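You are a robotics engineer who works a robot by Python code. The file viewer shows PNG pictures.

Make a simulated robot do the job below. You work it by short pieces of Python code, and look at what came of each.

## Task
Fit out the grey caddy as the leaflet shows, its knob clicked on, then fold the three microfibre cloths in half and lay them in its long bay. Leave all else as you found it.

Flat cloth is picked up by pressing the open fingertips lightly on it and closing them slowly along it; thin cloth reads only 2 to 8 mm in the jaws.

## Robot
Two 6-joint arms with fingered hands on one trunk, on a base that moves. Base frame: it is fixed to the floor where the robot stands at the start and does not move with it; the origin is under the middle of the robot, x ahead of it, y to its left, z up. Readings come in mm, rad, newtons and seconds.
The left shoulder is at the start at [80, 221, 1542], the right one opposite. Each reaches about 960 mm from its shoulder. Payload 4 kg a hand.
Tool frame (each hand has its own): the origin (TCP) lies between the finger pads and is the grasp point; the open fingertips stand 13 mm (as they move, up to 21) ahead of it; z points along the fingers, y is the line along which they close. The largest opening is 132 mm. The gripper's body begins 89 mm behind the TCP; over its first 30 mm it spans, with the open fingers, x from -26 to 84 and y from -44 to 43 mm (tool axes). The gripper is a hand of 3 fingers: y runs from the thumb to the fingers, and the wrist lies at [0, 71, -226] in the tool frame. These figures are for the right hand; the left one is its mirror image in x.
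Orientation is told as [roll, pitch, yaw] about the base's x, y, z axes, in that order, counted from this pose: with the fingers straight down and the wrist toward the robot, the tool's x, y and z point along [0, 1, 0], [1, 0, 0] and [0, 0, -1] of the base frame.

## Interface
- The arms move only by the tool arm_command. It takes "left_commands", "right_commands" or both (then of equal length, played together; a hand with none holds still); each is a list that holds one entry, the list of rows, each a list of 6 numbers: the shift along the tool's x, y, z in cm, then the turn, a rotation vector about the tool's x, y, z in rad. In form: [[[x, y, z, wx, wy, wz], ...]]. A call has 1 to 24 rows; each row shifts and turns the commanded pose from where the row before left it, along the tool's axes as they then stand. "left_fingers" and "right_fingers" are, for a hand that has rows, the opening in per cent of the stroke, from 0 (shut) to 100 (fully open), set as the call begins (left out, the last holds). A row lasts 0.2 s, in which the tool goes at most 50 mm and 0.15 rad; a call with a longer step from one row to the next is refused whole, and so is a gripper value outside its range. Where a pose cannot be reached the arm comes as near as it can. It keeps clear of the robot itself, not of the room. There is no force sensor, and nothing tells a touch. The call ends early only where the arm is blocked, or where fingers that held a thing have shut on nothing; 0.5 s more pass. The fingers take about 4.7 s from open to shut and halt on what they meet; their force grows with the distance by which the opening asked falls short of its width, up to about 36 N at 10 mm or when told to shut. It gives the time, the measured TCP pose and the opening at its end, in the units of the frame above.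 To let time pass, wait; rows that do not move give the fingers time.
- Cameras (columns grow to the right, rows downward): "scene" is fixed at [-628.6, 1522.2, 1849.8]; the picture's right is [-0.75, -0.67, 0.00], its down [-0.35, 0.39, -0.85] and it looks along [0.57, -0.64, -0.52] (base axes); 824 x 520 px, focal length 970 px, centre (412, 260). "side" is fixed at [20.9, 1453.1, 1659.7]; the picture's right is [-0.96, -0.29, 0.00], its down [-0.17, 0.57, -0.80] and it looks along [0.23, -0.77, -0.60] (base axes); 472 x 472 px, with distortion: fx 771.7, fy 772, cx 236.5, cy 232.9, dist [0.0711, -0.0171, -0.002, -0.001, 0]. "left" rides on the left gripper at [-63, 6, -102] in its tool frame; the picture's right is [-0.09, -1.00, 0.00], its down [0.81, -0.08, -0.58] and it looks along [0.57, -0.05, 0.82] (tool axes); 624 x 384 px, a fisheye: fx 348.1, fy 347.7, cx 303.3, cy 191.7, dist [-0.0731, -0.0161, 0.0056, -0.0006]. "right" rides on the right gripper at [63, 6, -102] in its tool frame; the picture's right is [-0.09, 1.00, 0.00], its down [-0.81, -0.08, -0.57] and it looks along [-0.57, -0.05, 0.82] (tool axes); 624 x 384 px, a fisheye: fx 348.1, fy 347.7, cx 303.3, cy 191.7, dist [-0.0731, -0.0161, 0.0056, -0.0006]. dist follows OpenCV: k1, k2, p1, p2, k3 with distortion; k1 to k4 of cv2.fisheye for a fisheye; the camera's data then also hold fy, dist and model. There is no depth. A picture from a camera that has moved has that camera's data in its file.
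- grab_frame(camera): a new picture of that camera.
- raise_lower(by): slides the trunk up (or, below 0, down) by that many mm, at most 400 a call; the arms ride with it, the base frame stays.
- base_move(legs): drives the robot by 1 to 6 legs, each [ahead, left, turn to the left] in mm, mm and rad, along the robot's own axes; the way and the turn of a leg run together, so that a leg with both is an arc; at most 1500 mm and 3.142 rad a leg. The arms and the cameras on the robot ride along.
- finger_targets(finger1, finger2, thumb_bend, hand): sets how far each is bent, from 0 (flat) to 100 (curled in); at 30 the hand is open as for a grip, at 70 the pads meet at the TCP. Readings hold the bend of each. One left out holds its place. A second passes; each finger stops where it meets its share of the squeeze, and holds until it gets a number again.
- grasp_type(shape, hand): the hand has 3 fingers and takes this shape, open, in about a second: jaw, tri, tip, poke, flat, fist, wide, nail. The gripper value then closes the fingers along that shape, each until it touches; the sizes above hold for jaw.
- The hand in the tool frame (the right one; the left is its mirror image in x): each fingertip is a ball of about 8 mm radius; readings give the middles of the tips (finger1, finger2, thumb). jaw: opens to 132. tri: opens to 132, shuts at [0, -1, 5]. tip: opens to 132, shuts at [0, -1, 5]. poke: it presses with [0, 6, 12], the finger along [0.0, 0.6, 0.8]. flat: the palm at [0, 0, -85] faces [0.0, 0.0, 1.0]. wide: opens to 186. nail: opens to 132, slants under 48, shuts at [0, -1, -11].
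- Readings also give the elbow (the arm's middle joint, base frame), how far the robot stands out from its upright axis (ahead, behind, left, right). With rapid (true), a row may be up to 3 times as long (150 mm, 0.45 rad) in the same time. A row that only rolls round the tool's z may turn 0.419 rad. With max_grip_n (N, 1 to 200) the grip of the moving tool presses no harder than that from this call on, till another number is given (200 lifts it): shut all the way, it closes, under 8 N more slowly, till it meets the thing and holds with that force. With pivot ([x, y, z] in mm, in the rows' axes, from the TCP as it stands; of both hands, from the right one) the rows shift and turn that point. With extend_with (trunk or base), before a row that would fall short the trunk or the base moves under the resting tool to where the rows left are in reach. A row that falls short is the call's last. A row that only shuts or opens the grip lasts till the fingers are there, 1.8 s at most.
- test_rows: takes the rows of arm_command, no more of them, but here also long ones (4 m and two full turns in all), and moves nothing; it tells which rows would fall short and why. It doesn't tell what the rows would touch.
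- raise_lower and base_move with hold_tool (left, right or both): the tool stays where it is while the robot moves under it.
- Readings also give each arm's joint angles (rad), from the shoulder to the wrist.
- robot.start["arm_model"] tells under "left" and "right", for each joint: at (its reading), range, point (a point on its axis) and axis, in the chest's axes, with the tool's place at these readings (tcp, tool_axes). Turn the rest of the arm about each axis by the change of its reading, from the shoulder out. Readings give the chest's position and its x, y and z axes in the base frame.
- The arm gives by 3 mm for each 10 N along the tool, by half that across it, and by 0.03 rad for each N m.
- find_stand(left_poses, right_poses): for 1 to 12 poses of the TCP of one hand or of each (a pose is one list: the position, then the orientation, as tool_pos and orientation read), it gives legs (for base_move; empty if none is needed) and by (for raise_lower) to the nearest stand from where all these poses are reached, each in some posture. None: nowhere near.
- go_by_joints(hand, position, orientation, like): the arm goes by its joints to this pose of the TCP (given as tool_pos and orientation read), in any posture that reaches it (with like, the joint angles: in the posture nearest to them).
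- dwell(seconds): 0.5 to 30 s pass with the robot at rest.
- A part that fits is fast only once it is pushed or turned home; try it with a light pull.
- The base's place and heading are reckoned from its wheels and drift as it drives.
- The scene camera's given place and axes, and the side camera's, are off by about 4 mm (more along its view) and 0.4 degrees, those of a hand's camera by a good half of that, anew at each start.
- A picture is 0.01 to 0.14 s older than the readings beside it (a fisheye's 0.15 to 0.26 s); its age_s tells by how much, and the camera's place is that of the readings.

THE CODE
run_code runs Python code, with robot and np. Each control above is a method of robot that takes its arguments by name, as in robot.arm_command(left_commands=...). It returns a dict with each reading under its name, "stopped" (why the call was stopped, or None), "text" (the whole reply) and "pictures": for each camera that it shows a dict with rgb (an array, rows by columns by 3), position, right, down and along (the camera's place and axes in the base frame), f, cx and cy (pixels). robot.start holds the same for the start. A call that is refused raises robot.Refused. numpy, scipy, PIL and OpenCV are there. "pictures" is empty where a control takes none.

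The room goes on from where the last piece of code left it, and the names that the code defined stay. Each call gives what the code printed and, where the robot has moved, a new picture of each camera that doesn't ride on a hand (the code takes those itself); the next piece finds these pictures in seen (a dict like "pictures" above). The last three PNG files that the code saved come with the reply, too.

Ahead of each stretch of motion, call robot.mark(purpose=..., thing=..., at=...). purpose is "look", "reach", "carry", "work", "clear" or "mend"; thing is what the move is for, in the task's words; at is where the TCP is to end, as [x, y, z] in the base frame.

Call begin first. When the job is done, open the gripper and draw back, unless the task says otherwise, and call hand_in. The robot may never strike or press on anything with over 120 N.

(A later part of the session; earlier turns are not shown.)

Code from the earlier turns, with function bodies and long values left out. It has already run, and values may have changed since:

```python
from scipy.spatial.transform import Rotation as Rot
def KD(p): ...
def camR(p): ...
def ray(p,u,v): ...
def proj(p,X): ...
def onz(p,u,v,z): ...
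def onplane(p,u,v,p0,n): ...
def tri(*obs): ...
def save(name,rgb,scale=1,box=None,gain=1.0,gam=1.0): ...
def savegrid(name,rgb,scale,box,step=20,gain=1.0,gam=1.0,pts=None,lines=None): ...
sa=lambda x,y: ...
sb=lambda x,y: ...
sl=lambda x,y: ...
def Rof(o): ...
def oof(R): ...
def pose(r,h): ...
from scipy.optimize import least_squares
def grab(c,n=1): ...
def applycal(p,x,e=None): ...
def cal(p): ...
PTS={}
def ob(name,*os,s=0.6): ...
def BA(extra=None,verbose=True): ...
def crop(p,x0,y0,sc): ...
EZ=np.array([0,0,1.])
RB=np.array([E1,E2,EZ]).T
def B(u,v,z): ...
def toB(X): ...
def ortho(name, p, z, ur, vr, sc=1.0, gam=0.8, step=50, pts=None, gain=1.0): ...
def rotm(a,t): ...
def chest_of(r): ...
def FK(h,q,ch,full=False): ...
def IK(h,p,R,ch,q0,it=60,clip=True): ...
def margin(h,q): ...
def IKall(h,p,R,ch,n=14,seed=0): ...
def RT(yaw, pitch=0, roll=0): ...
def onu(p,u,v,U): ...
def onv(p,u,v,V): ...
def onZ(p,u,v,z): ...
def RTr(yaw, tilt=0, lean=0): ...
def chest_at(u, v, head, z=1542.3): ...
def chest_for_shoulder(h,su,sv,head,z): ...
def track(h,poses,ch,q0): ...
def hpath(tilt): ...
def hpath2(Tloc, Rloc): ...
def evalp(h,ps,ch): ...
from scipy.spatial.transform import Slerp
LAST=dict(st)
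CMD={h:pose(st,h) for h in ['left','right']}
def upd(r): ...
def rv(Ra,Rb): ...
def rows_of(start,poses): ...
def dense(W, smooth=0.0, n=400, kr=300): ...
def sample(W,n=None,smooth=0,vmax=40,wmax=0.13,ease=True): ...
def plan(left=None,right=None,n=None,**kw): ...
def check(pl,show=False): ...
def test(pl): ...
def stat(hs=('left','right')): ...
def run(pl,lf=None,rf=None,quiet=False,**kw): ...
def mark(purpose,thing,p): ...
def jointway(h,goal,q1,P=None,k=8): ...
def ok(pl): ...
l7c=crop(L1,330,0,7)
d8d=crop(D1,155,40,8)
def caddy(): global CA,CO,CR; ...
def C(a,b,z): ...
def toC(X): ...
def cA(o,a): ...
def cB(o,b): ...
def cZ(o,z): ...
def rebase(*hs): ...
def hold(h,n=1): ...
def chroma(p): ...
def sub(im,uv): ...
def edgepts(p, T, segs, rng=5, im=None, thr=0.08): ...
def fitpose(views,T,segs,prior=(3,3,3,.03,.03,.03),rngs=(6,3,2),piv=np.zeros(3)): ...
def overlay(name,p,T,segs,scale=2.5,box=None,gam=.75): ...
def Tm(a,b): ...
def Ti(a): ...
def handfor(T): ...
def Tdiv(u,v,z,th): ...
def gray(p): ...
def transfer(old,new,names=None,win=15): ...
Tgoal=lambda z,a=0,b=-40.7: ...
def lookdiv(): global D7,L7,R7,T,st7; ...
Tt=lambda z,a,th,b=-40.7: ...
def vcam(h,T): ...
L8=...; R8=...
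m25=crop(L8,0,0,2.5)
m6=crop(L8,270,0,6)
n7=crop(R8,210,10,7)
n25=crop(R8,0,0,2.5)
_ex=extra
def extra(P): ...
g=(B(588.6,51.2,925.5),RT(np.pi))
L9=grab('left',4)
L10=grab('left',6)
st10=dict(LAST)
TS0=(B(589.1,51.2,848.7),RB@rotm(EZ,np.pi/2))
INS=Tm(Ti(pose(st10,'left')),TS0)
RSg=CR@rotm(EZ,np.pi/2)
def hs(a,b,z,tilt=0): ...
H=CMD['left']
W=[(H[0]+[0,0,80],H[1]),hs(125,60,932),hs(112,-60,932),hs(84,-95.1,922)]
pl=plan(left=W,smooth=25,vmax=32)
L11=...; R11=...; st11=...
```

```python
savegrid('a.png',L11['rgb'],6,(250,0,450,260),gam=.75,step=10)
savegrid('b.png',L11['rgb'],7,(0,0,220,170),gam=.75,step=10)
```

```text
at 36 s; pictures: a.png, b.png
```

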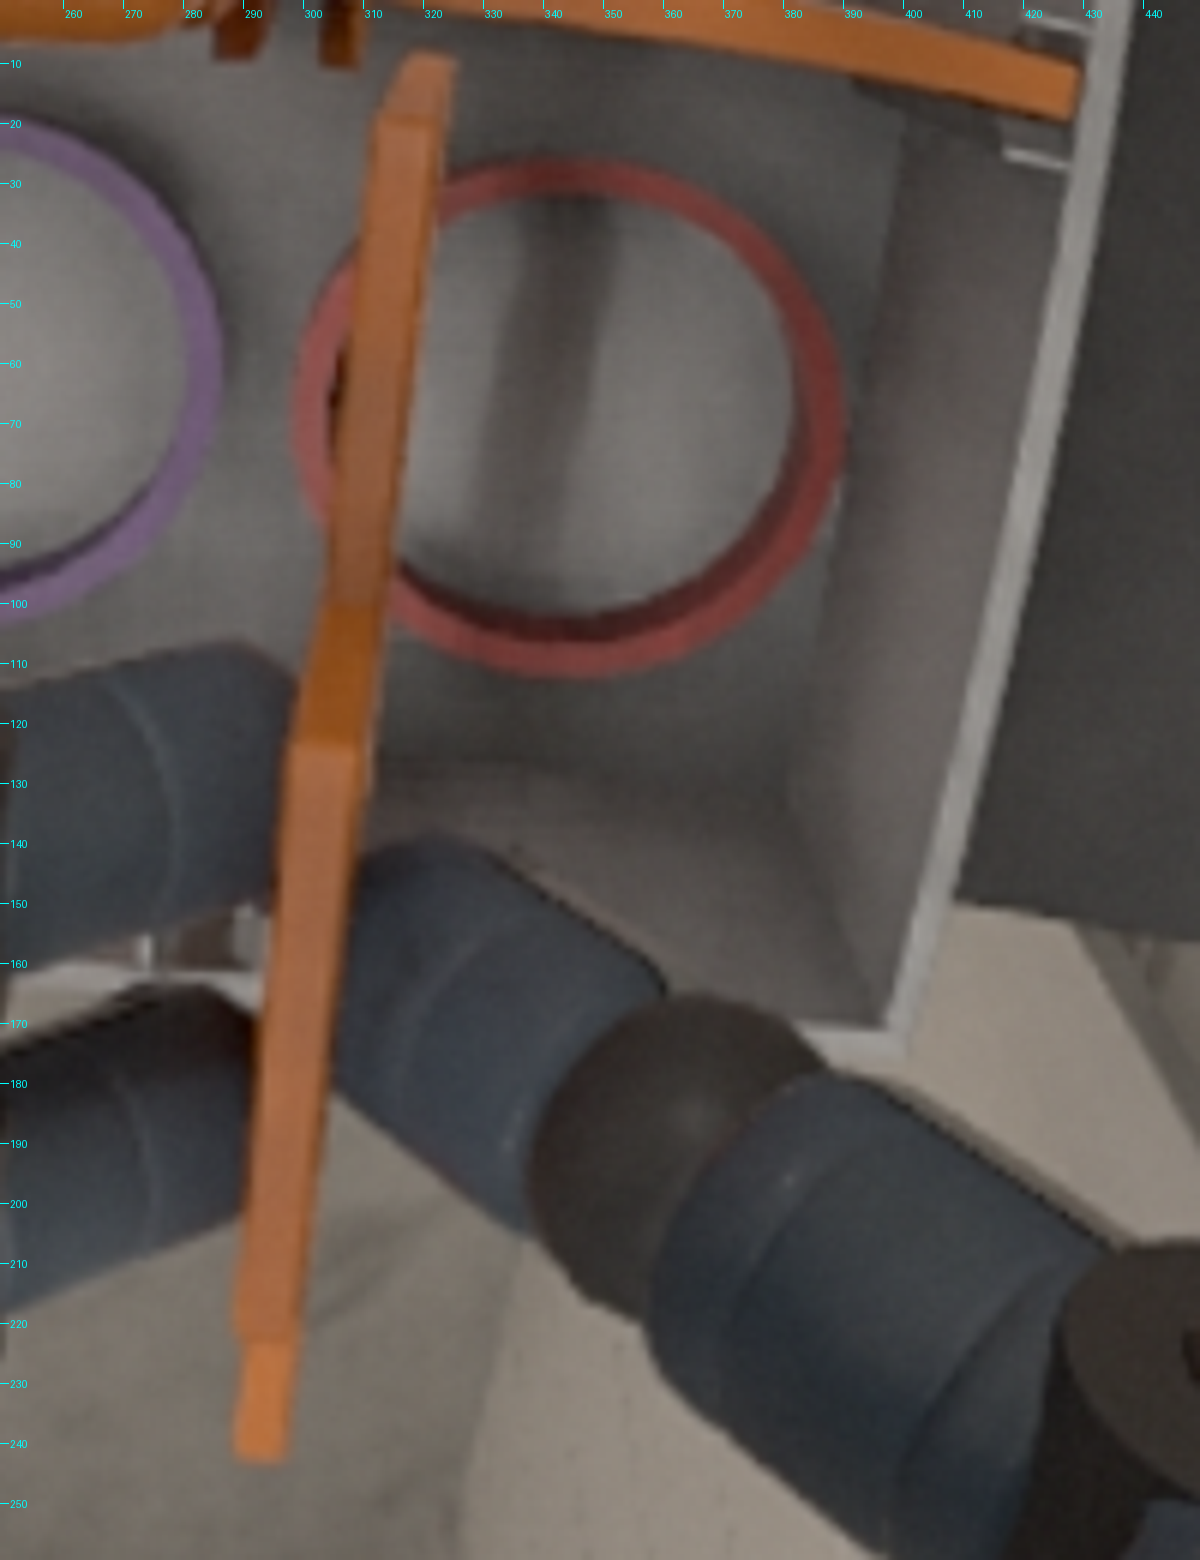

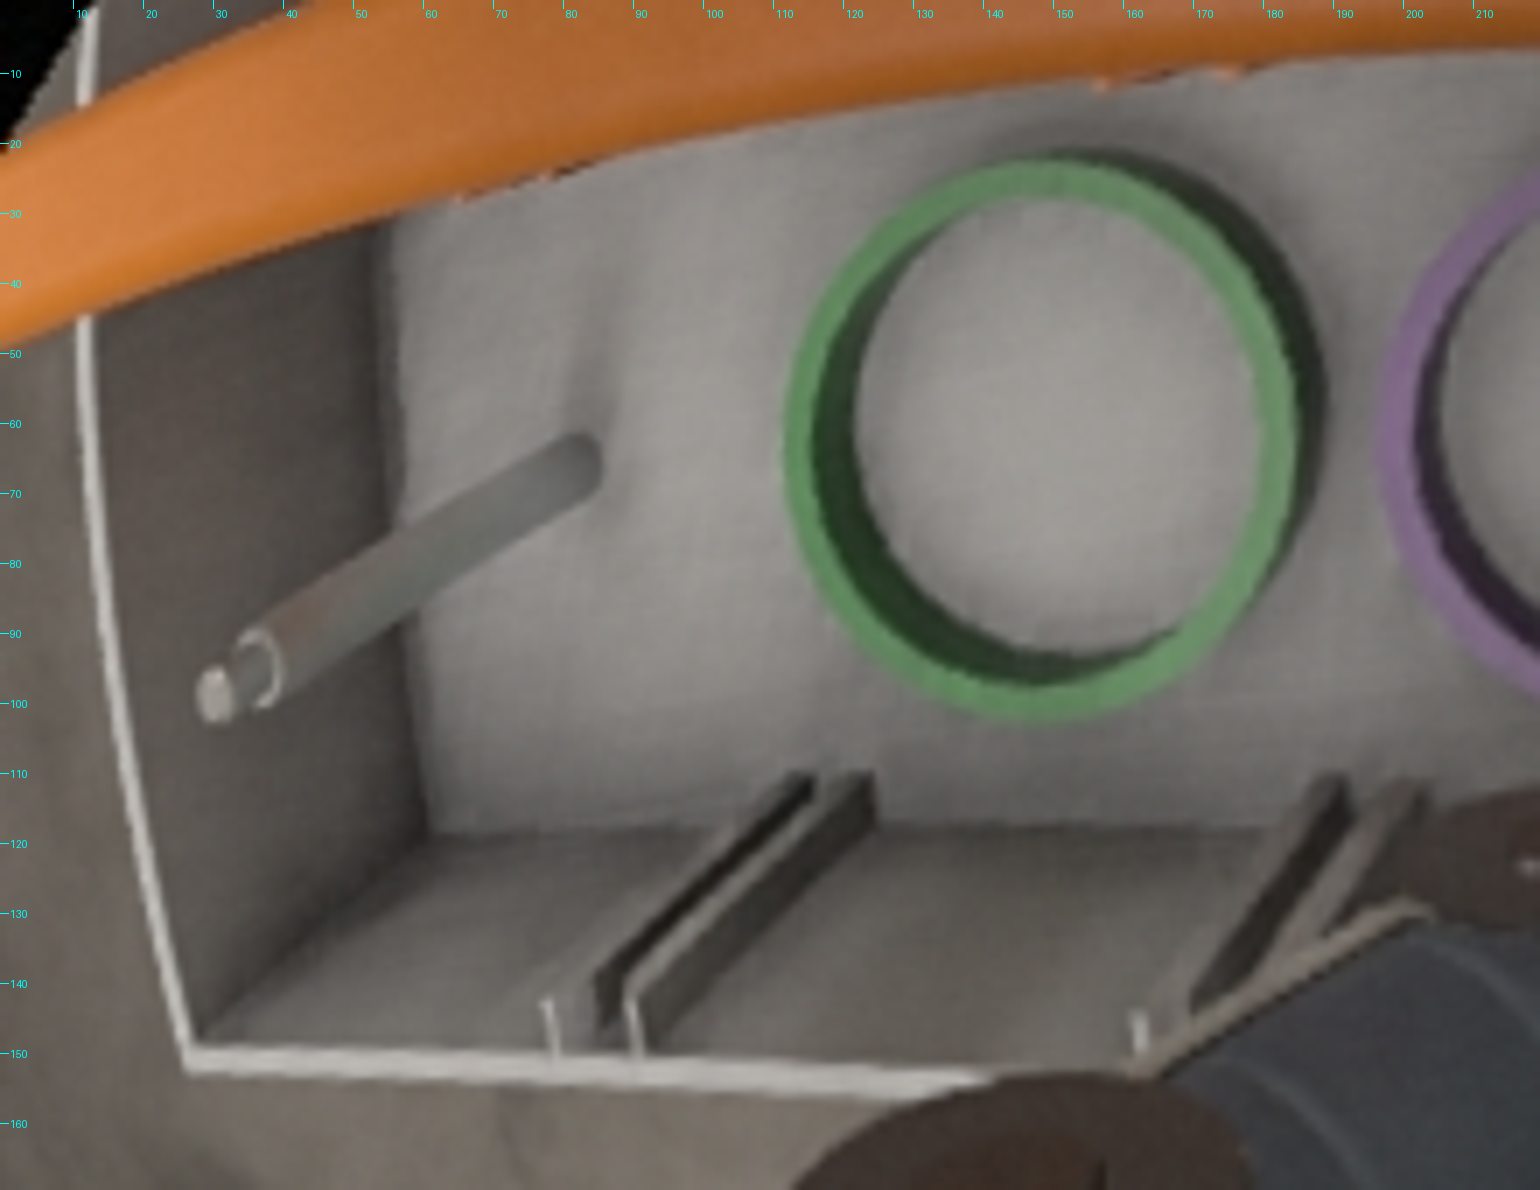

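```python
k6=crop(L11,250,0,6); k7=crop(L11,0,0,7); k25=crop(L11,0,0,2.5); j6=crop(R11,240,60,6)
def circ(pts):
    P=np.array(pts)[:,:2]; M=np.c_[2*P,np.ones(len(P))]; s=np.linalg.lstsq(M,(P**2).sum(1),rcond=None)[0]
    return s[:2],np.sqrt(s[2]+s[:2]@s[:2])
def ringobs(name,cr,px,z=858.7):
    p=cr(0,0)[0]; c,r=circ([onz(cal(p),*cr(*q)[1:],z) for q in px]); X=np.array([c[0],c[1],z]); print(name,toC(X).round(1),round(r,1)); ob(name,(p,*proj(cal(p),X)),s=.5)
ringobs('gring',k7,[(784,440),(1040,157),(1300,440),(1040,722)])
ringobs('rring',k6,[(291,420),(570,157),(850,420),(570,680)])
ringobs('pring',k25,[(492,153),(605,46),(719,153),(605,262)])
ob('cFL',k6(897,1039)); ob('cFR',k7(191,1059)); ob('s3',k7(599,1069)); ob('spb',k7(580,465),s=.8); ob('sptip',k7(215,695),n7(568,680),s=.7)
transfer(R8,R11,['cFR','sptop','sptip','rring','pring','cNL','d3far'])
BA(extra); caddy()
for n in ['cFL','s1','rring','pring','gring','sptop','sptip','spb']: print(n,toC(PTS[n]).round(1))
print(toB(CO),CA)
print('long top',[cZ(k6(*q),908.3) for q in [(1080,68),(1075,122),(720,3),(720,55)]])
print('long ribs',[cZ(k6(*q),905) for q in [(213,59),(253,60),(320,68),(359,71)]],[cZ(k7(*q),908.3) for q in [(1100,88),(1232,75),(460,202),(545,180)]])
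print('bar edge',[cZ(k7(*q),976) for q in [(300,245),(800,115),(1400,52)]])
print('wall slot',[cZ(k6(*q),909.7) for q in [(145,965),(257,965)]],[cZ(k7(*q),909.7) for q in [(556,1052),(639,1056),(1143,1050)]],'rim',[cZ(k7(*q),909.7) for q in [(800,1063),(800,1094)]])
def pnp(obs,T0,prior=(2,2,2,.05,.05,.05)):
    mk=lambda x:(T0[0]+T0[1]@x[:3],T0[1]@Rot.from_rotvec(x[3:]).as_matrix())
    def f(x):
        T=mk(x); return np.concatenate([(proj(cal(p),T[0]+T[1]@np.array(X,float))-[u,v])/.5 for X,(p,u,v) in obs]+[x/np.array(prior)])
    s=least_squares(f,np.zeros(6)); print('res px',(s.fun[:-6]*.5).round(1)); return mk(s.x)
def show(T): print('bottom centre',toC(T[0]).round(2),'rot (about len, about normal, yaw)',Rot.from_matrix(RSg.T@T[1]).as_rotvec().round(3),'ends',toC(T[0]+T[1]@[50.1,0,0]).round(1),toC(T[0]+T[1]@[-50.1,0,0]).round(1))
Tp=Tm(pose(st11,'left'),INS); show(Tp)
oL=[((50.1,0,0),k6(430,54)),((50.1,0,60),k6(406,124)),((19.8,0,60),k6(355,610)),((19.8,0,82),k6(326,743)),((-19.8,0,82),k6(265,1341)),((-50.1,0,60),k6(259,1461))]
oR=[((50.1,2,0),j6(709,435)),((-50.1,2,0),j6(612,868)),((-50.1,1,60),j6(884,925))]
T=pnp(oL,Tp); show(T); T=pnp(oL+oR,Tp); show(T)
```

```text
gring [-39.3 -93.8 858.7] 34.0
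rring [113.6 -93.6 858.7] 34.2
pring [ 37.5 -93.6 858.7] 33.9

cost 31.38076874667069 536
scene [-2.7  2.  -4.8] [-0.002  0.007 -0.002]
side [ 1.2 -0.2 -1.2] [-0.005 -0.003  0.001]
left [-0.2  2.7  0.1] [-0.001  0.001 -0.   ]
right [ 1.2 -1.1  0.2] [ 0.002  0.003 -0.001]
  big ('scene', 's3', array([1.4, 0.4]))
cFL [ 152.7 -147.8  910. ]
s1 [  75.9 -147.8  910. ]
rring [113.5 -94.8 859. ]
pring [ 37.6 -94.8 859. ]
gring [-38.2 -94.8 859. ]
sptop [-113.7  -94.8  925.9]
sptip [-113.3  -94.5  926.8]
spb [-113.5  -94.7  848.2]
[ 438.025 -175.437    0.   ] 0.03366658181432025
long top [array([150.8, -36.5, 908.3]), array([151.1, -42.3, 908.3]), array([114.8, -37.8, 908.3]), array([115.4, -43.1, 908.3])]
long ribs [array([ 69. , -49.6, 905. ]), array([ 72.8, -49.4, 905. ]), array([ 79. , -49.7, 905. ]), array([ 82.6, -49.6, 905. ])] [array([ -7.2, -49.5, 908.3]), array([  5.3, -49.4, 908.3]), array([-83.7, -49.6, 908.3]), array([-71.3, -49.5, 908.3])]
bar edge [array([-44.4, -43.9, 976. ]), array([  2. , -43.2, 976. ]), array([ 40.6, -43.2, 976. ])]
wall slot [array([  69.1, -146.1,  909.7]), array([  81.1, -145. ,  909.7])] [array([ -83.2, -146.2,  909.7]), array([ -70.6, -146.4,  909.7]), array([  -6.9, -143.2,  909.7])] rim [array([ -48.3, -146.5,  909.7]), array([ -49. , -150.2,  909.7])]
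bottom centre [ 84.09 -96.01 923.2 ] rot (about len, about normal, yaw) [0.003 0.005 0.   ] ends [ 84.1 -45.9 923. ] [  84.1 -146.1  923.5]
res px [-0.1  0.7  0.1 -0.2 -0.4 -1.   0.3  0.5 -0.1  0.6  0.1 -0.5]
bottom centre [ 87.81 -96.38 923.97] rot (about len, about normal, yaw) [-0.066  0.001 -0.003] ends [ 88.  -46.3 923.9] [  87.6 -146.5  924. ]
res px [-0.3  1.6  0.   0.3 -0.4 -0.9  0.3  0.2 -0.1  0.1  0.1 -0.5  1.4 -0.7  0.8 -0.4 -0.6 -0.7]
bottom centre [ 87.8  -96.96 923.43] rot (about len, about normal, yaw) [-0.066  0.006 -0.003] ends [ 88.  -46.9 923.1] [  87.6 -147.1  923.7]
at 36 s; pictures: none, as the robot has not moved
```

```python
RSg=CR@rotm(EZ,np.pi/2)
Tn=(C(87.8,-96.5,923.7),RSg@Rot.from_rotvec([-.066,.003,-.003]).as_matrix())
INS=Tm(Ti(pose(st11,'left')),Tn); rebase('left')
pl={'left':[hs(83,-95.3,921),hs(78,-94.6,917),hs(76.5,-94.5,914),hs(76,-94.5,911),hs(75.8,-94.5,907),hs(75.8,-94.5,902)]}
Rm=Slerp([0,1],Rot.from_matrix([CMD['left'][1],pl['left'][0][1]]))(.55).as_matrix(); pl['left'][0]=(pl['left'][0][0]*.55+.45*CMD['left'][0],Rm)
run(pl)
def lookS():
    global LS,RS,stS
    LS=grab('left',6); RS=grab('right',6); stS=dict(LAST)
    Tp=Tm(pose(stS,'left'),INS); show(Tp)
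    M=np.array([(50.1,0,0),(50.1,0,60),(19.8,0,82),(-19.8,0,82),(-50.1,0,60),(-50.1,0,0)])
    savegrid('a.png',LS['rgb'],5,(200,0,450,260),gam=.75,step=10,pts=proj(cal(LS),Tp[0]+M@Tp[1].T)); savegrid('b.png',RS['rgb'],6,(220,40,440,230),gam=.75,step=10,pts=proj(cal(RS),Tp[0]+M@Tp[1].T))
lookS()
```

```text
left at [ 517.7 -266.   978.2] err [0.3 0.2 0.2] rot err [ 0.004 -0.005 -0.003] open 0.5 q [-0.64  0.48  1.14 -0.55 -1.3  -2.09]
t 38.0 chest [2.7, -1.5, 1542.3] stopped None
bottom centre [ 76.52 -94.04 902.16] rot (about len, about normal, yaw) [-0.005 -0.004 -0.003] ends [ 76.7 -43.9 902.4] [  76.3 -144.1  902. ]
at 38 s; pictures: scene, side, a.png, b.png
```

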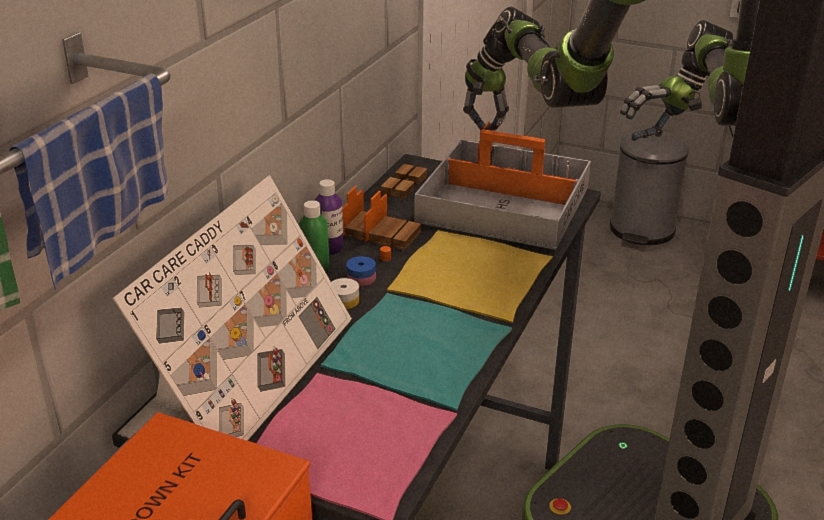

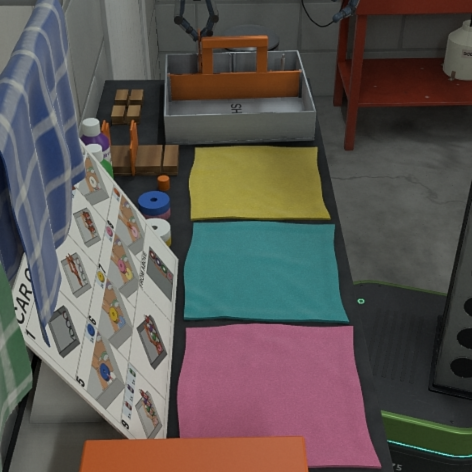

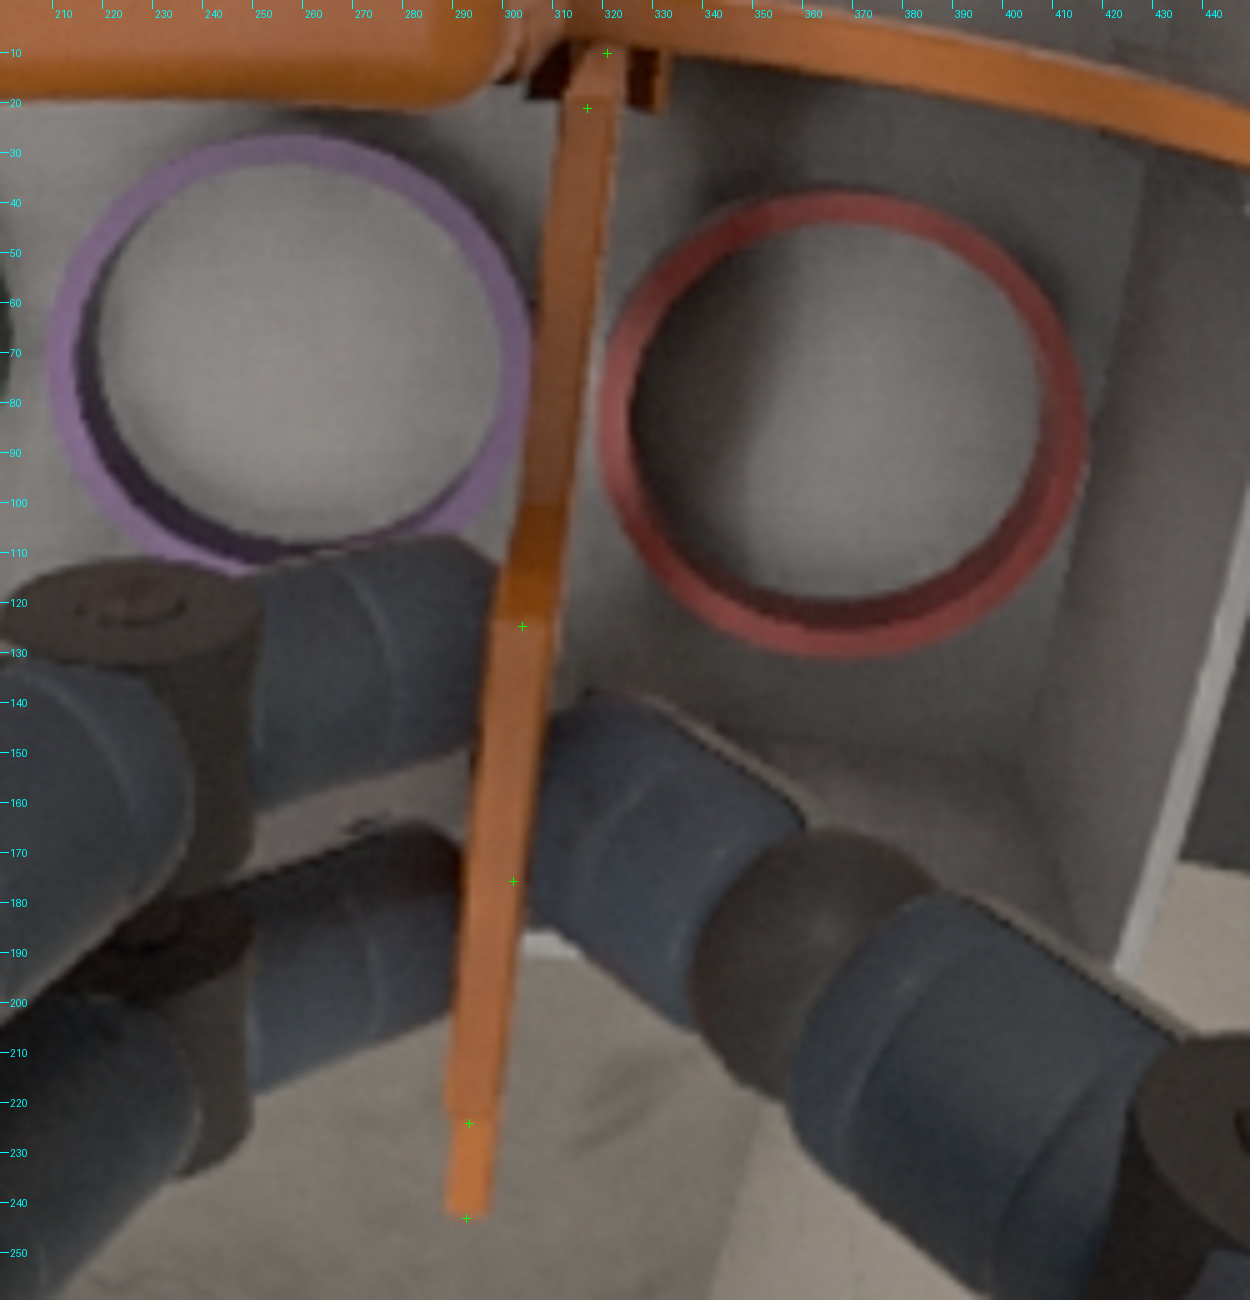

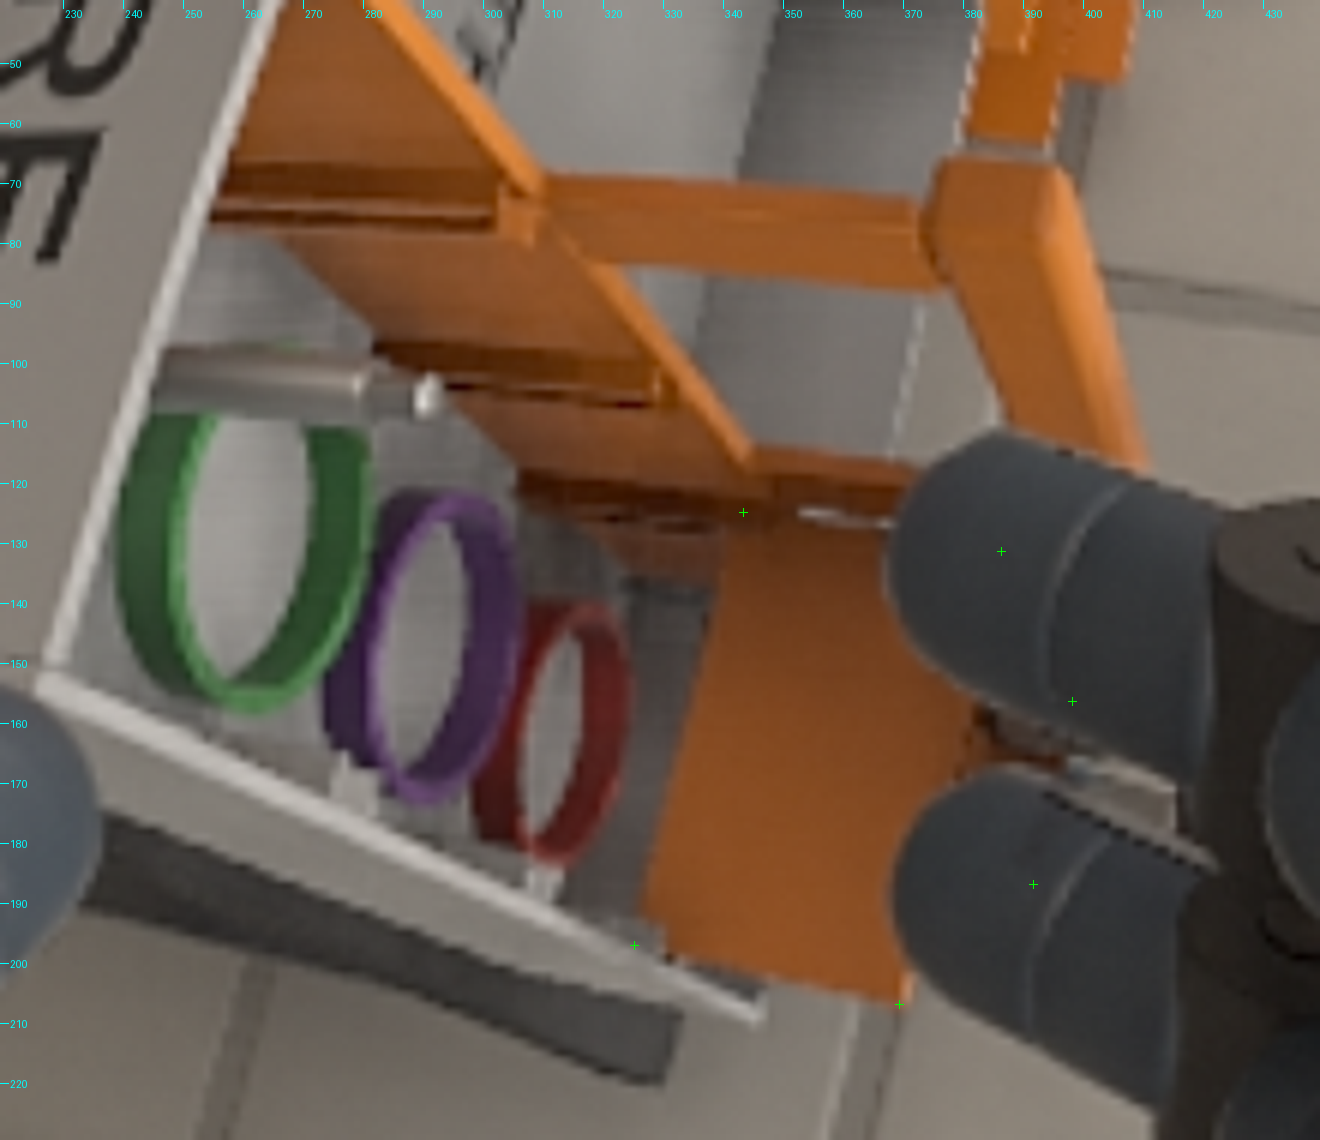

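```python
run({'left':[hs(75.6,-94.7,z) for z in [895,884,872,861,853,848.5]]})
La=grab('left',4); Ra=grab('right',4)
mark('clear','first short divider',CMD['left'][0]+[0,0,90]); run(hold('left'),lf=22)
Lb=grab('left',4)
rebase('left'); H=CMD['left']
g=(B(643.4,51.0,945),RT(np.pi))
W=[(H[0]+CR@np.array([8,0,55.]),H[1]),(C(125,-70,1010),RT(np.pi+.02)),(C(160,40,1005),RT(np.pi)),(B(640,45,985),RT(np.pi)),g]
pl=plan(left=W,smooth=25,vmax=42); check(pl)
if ok(pl):
    mark('reach','second short divider',B(643.4,51,925.5)); run(pl)
    L12=grab('left',6); st12=dict(LAST); R12=grab('right',4)
    savegrid('a.png',Lb['rgb'],2,(0,0,624,384),gam=.75); savegrid('b.png',L12['rgb'],2.5,(0,0,624,384),gam=.75,pts=proj(cal(L12),np.array([PTS[k] for k in ['d2far','d2near','d2tabf','d2tabn','d3far','d3near','d3tabf','d3tabn']])))
    savegrid('c.png',R12['rgb'],6,(220,40,440,230),gam=.75,step=10)
```

```text
left at [ 517.8 -266.   926. ] err [0.6 0.3 1.5] rot err [ 0.002 -0.007 -0.003] open 0.8 q [-0.64  0.51  0.95 -0.58 -1.15 -1.99]
t 39.7 chest [2.2, -1.3, 1542.4] stopped None
left at [ 517.6 -265.7  924.5] err [ 0.4  0.6 -0. ] rot err [ 0.002 -0.007 -0.003] open 30.0 q [-0.64  0.51  0.94 -0.58 -1.15 -1.99]
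t 40.9 chest [2.5, -1.4, 1542.3] stopped None
left rows 12 margin 0.22 max dq 0.12 end q [ 0.02  0.18  1.47 -0.23 -0.99 -2.78] wrist max u 572
left at [642.9  50.7 944.8] err [-0.5 -0.3 -0.2] rot err [0.004 0.005 0.005] open 30.2 q [ 0.02  0.18  1.48 -0.24 -1.   -2.77]
t 44.6 chest [2.4, -0.1, 1542.3] stopped None
at 45 s; pictures: scene, side, a.png, b.png, c.png
```

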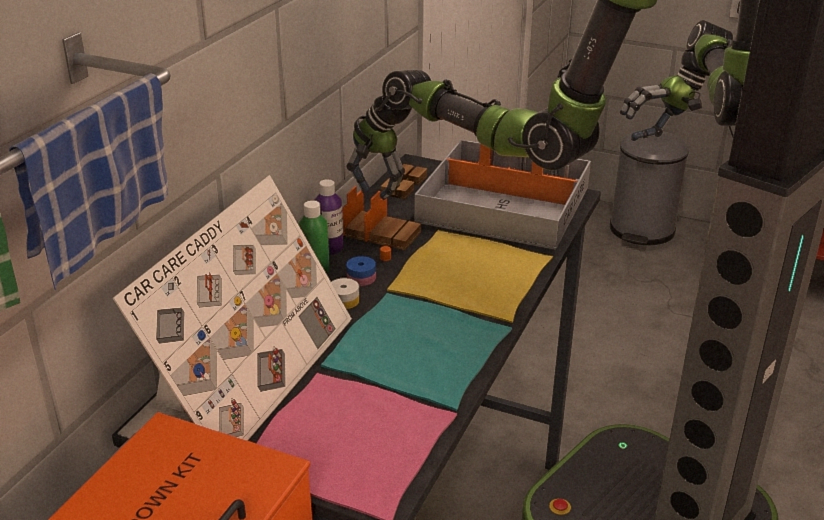

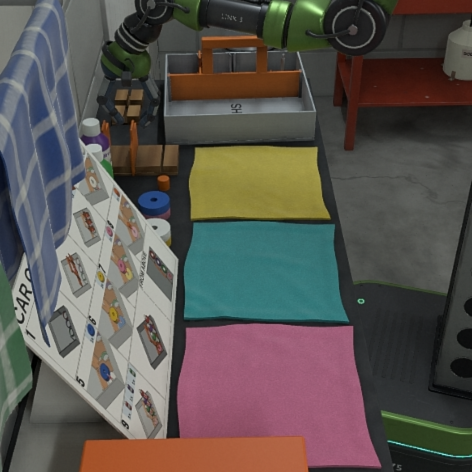

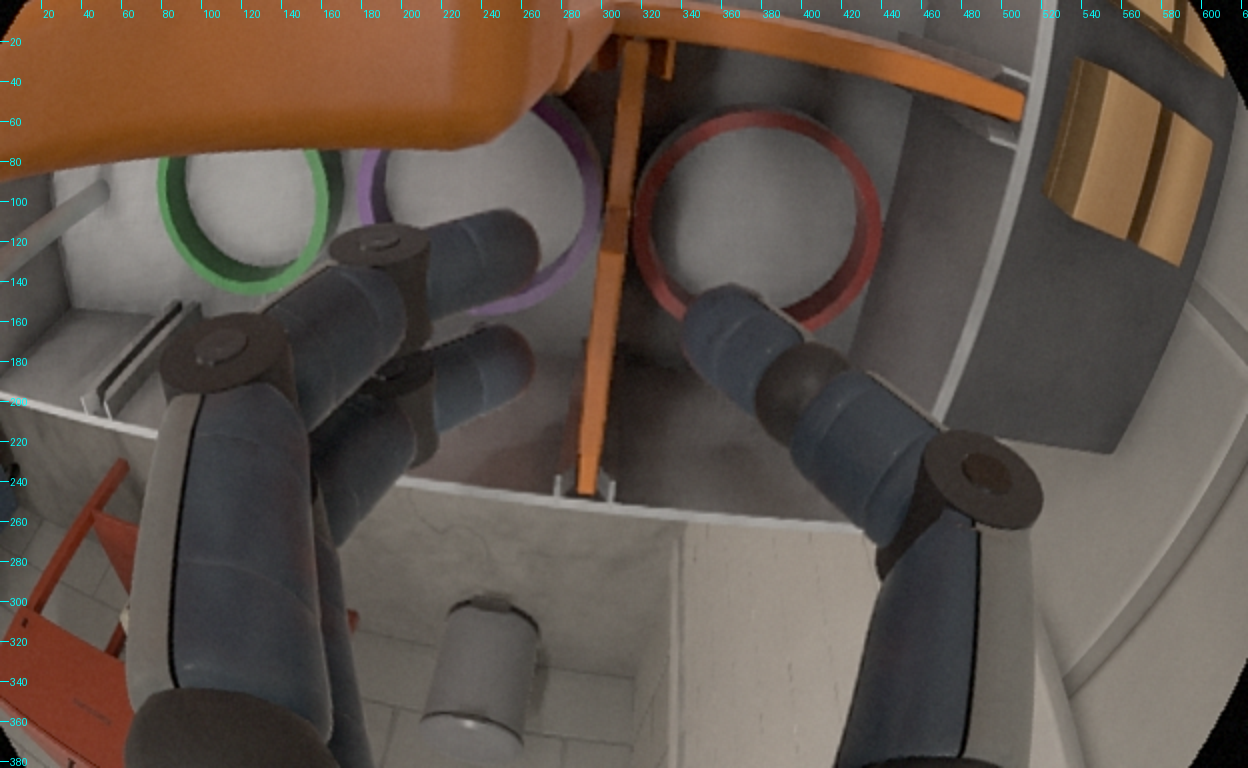

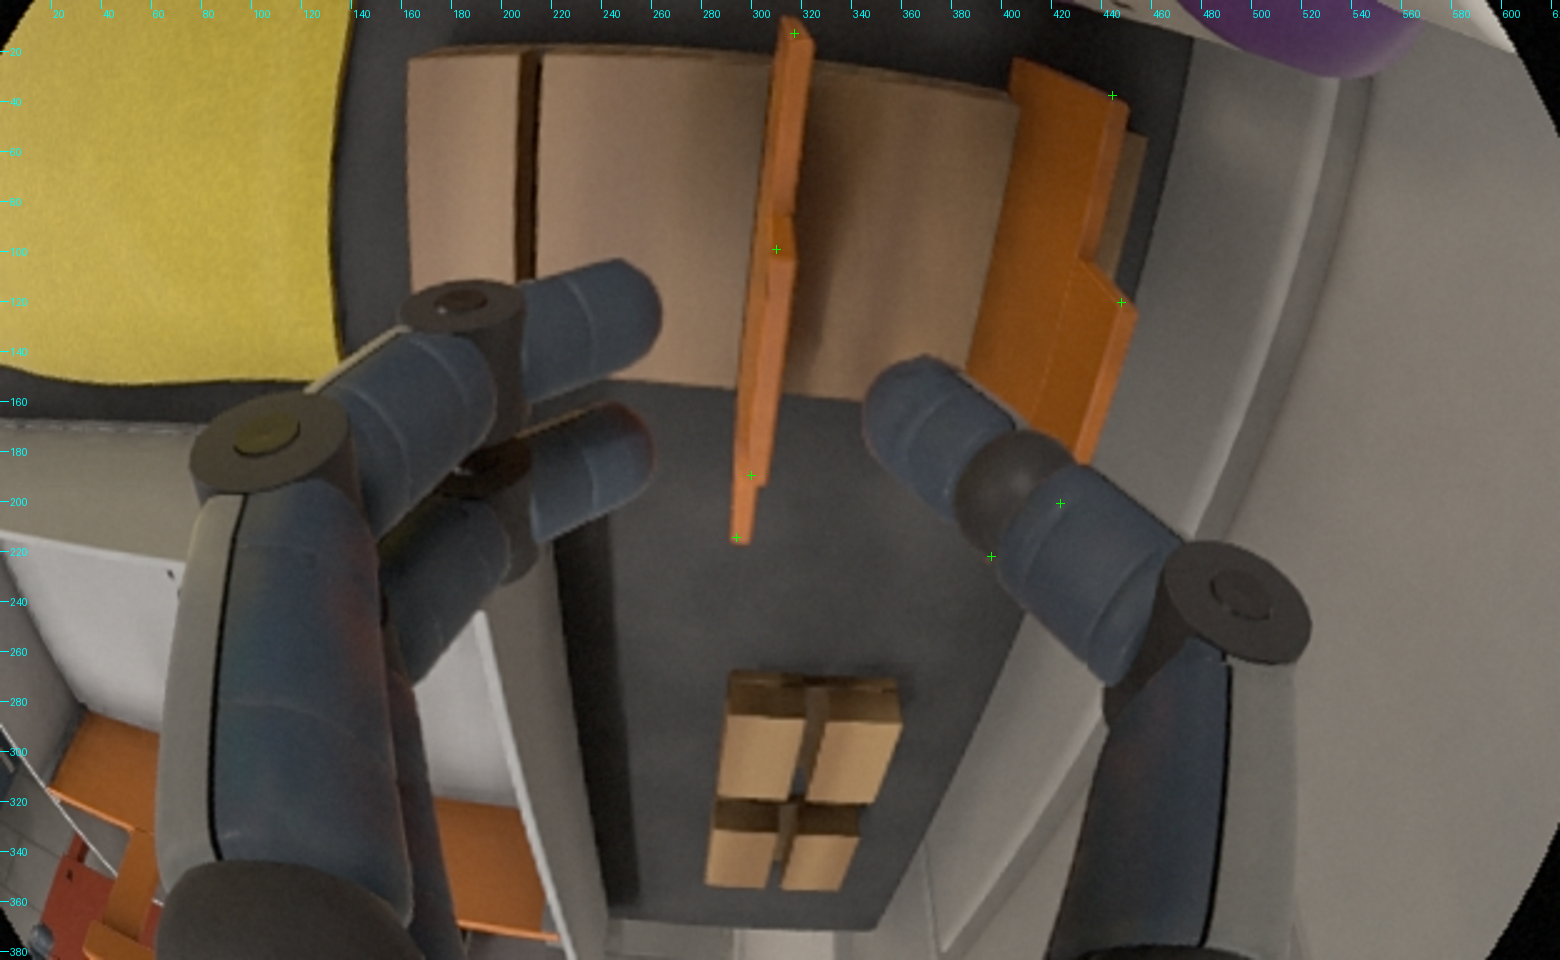

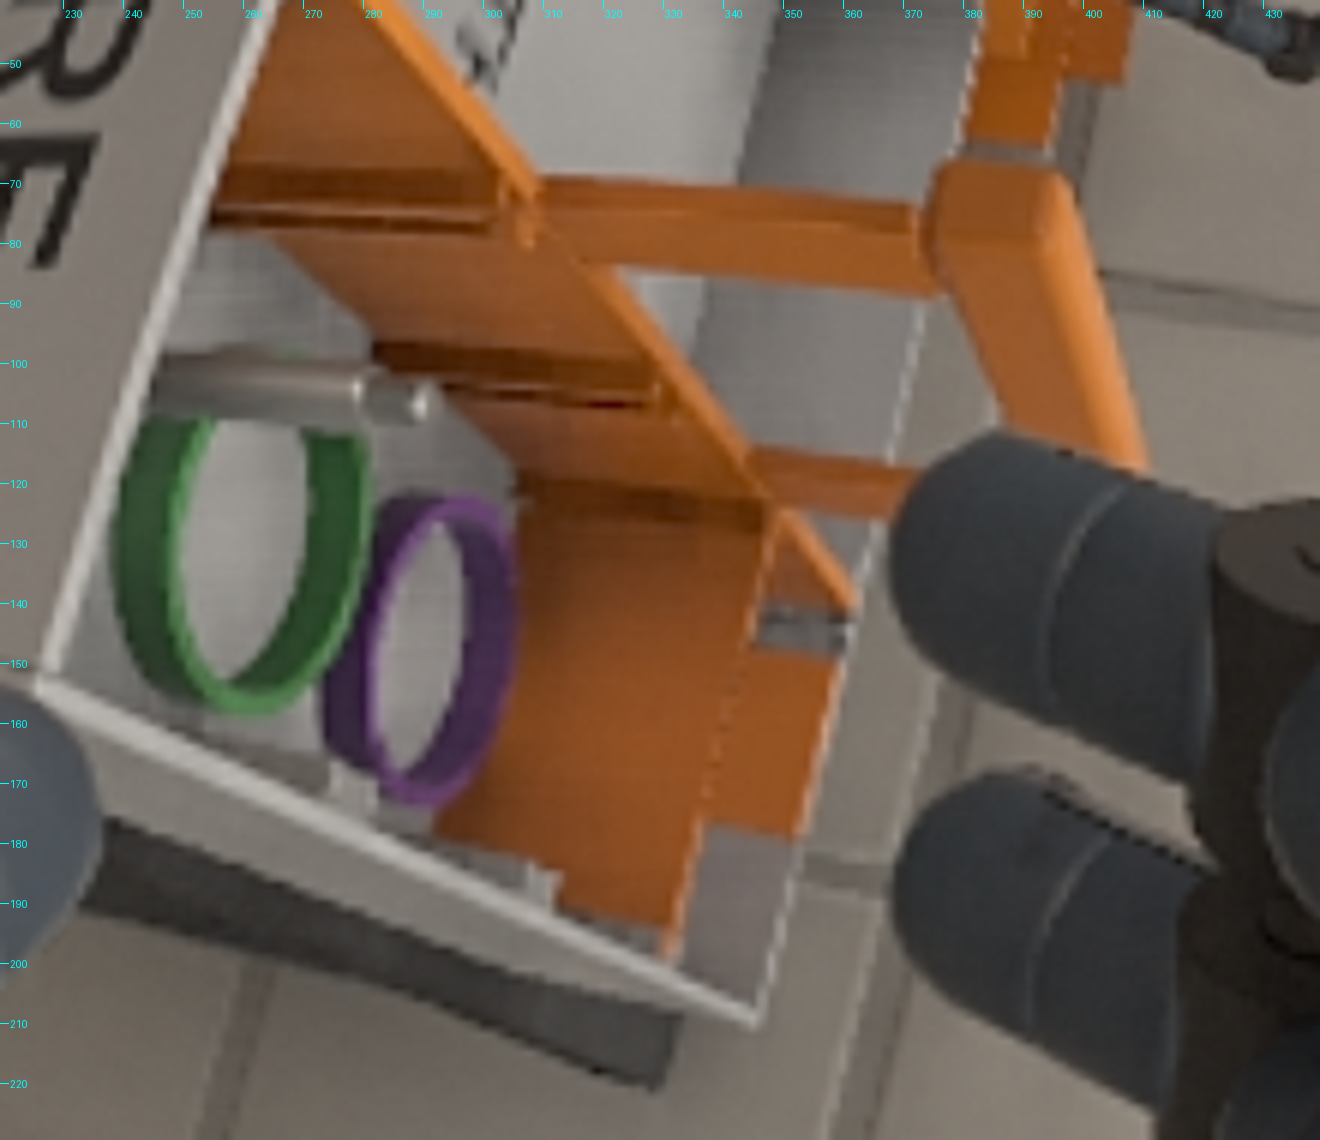

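```python
for p,(u,v) in [(L11,(200,7)),(LS,(240,19.3)),(Lb,(190,74))]:
    c=cal(p); o=toC(c['position']); d=ray(c,u,v)@CR
    print(o.round(1),[(z,round(float(o[1]+d[1]/d[2]*(z-o[2])),1)) for z in (994,990,984,976)])
print([cA(n7(*q),-72) for q in [(1160,400),(1300,405),(1168,490),(1285,492),(1150,470),(1318,440)]])
# wall: block-joint corners seen from two left views
w2=crop(Lb,0,0,2)
print('wall face',toB(tri((cal(L11),)+k25(1427,321)[1:],(cal(R8),)+n25(872,468)[1:])[0]))
for z in [843]: print('bench back edge',onZ(*crop(L12,0,0,2.5)(1160,200),z),onZ(*crop(L12,0,0,2.5)(876,928),z))
savegrid('a.png',L11['rgb'],5,(480,0,624,200),gam=.7,step=10); savegrid('b.png',Lb['rgb'],5,(500,60,624,384),gam=.7,step=10)
savegrid('c.png',R12['rgb'],4,(340,0,624,260),gam=.7,step=10)
```

```text
[  78.7  -33.8 1102.8] [(994, -41.9), (990, -42.2), (984, -42.7), (976, -43.3)]
[  78.4  -32.2 1081.7] [(994, -41.8), (990, -42.3), (984, -42.9), (976, -43.8)]
[  78.1  -31.8 1028.1] [(994, -41.8), (990, -42.9), (984, -44.7), (976, -47.0)]
[array([-72. , -30.3, 975.6]), array([-72. , -28.8, 994.2]), array([-72. , -43.7, 979.1]), array([-72. , -42. , 994.3]), array([-72. , -41. , 976.2]), array([-72. , -33.8, 997.4])]
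wall face [ 802.406 -257.903  846.9  ]
bench back edge [747.   70.2 843. ] [ 745.1 -324.7  843. ]
at 45 s; pictures: a.png, b.png, c.png
```

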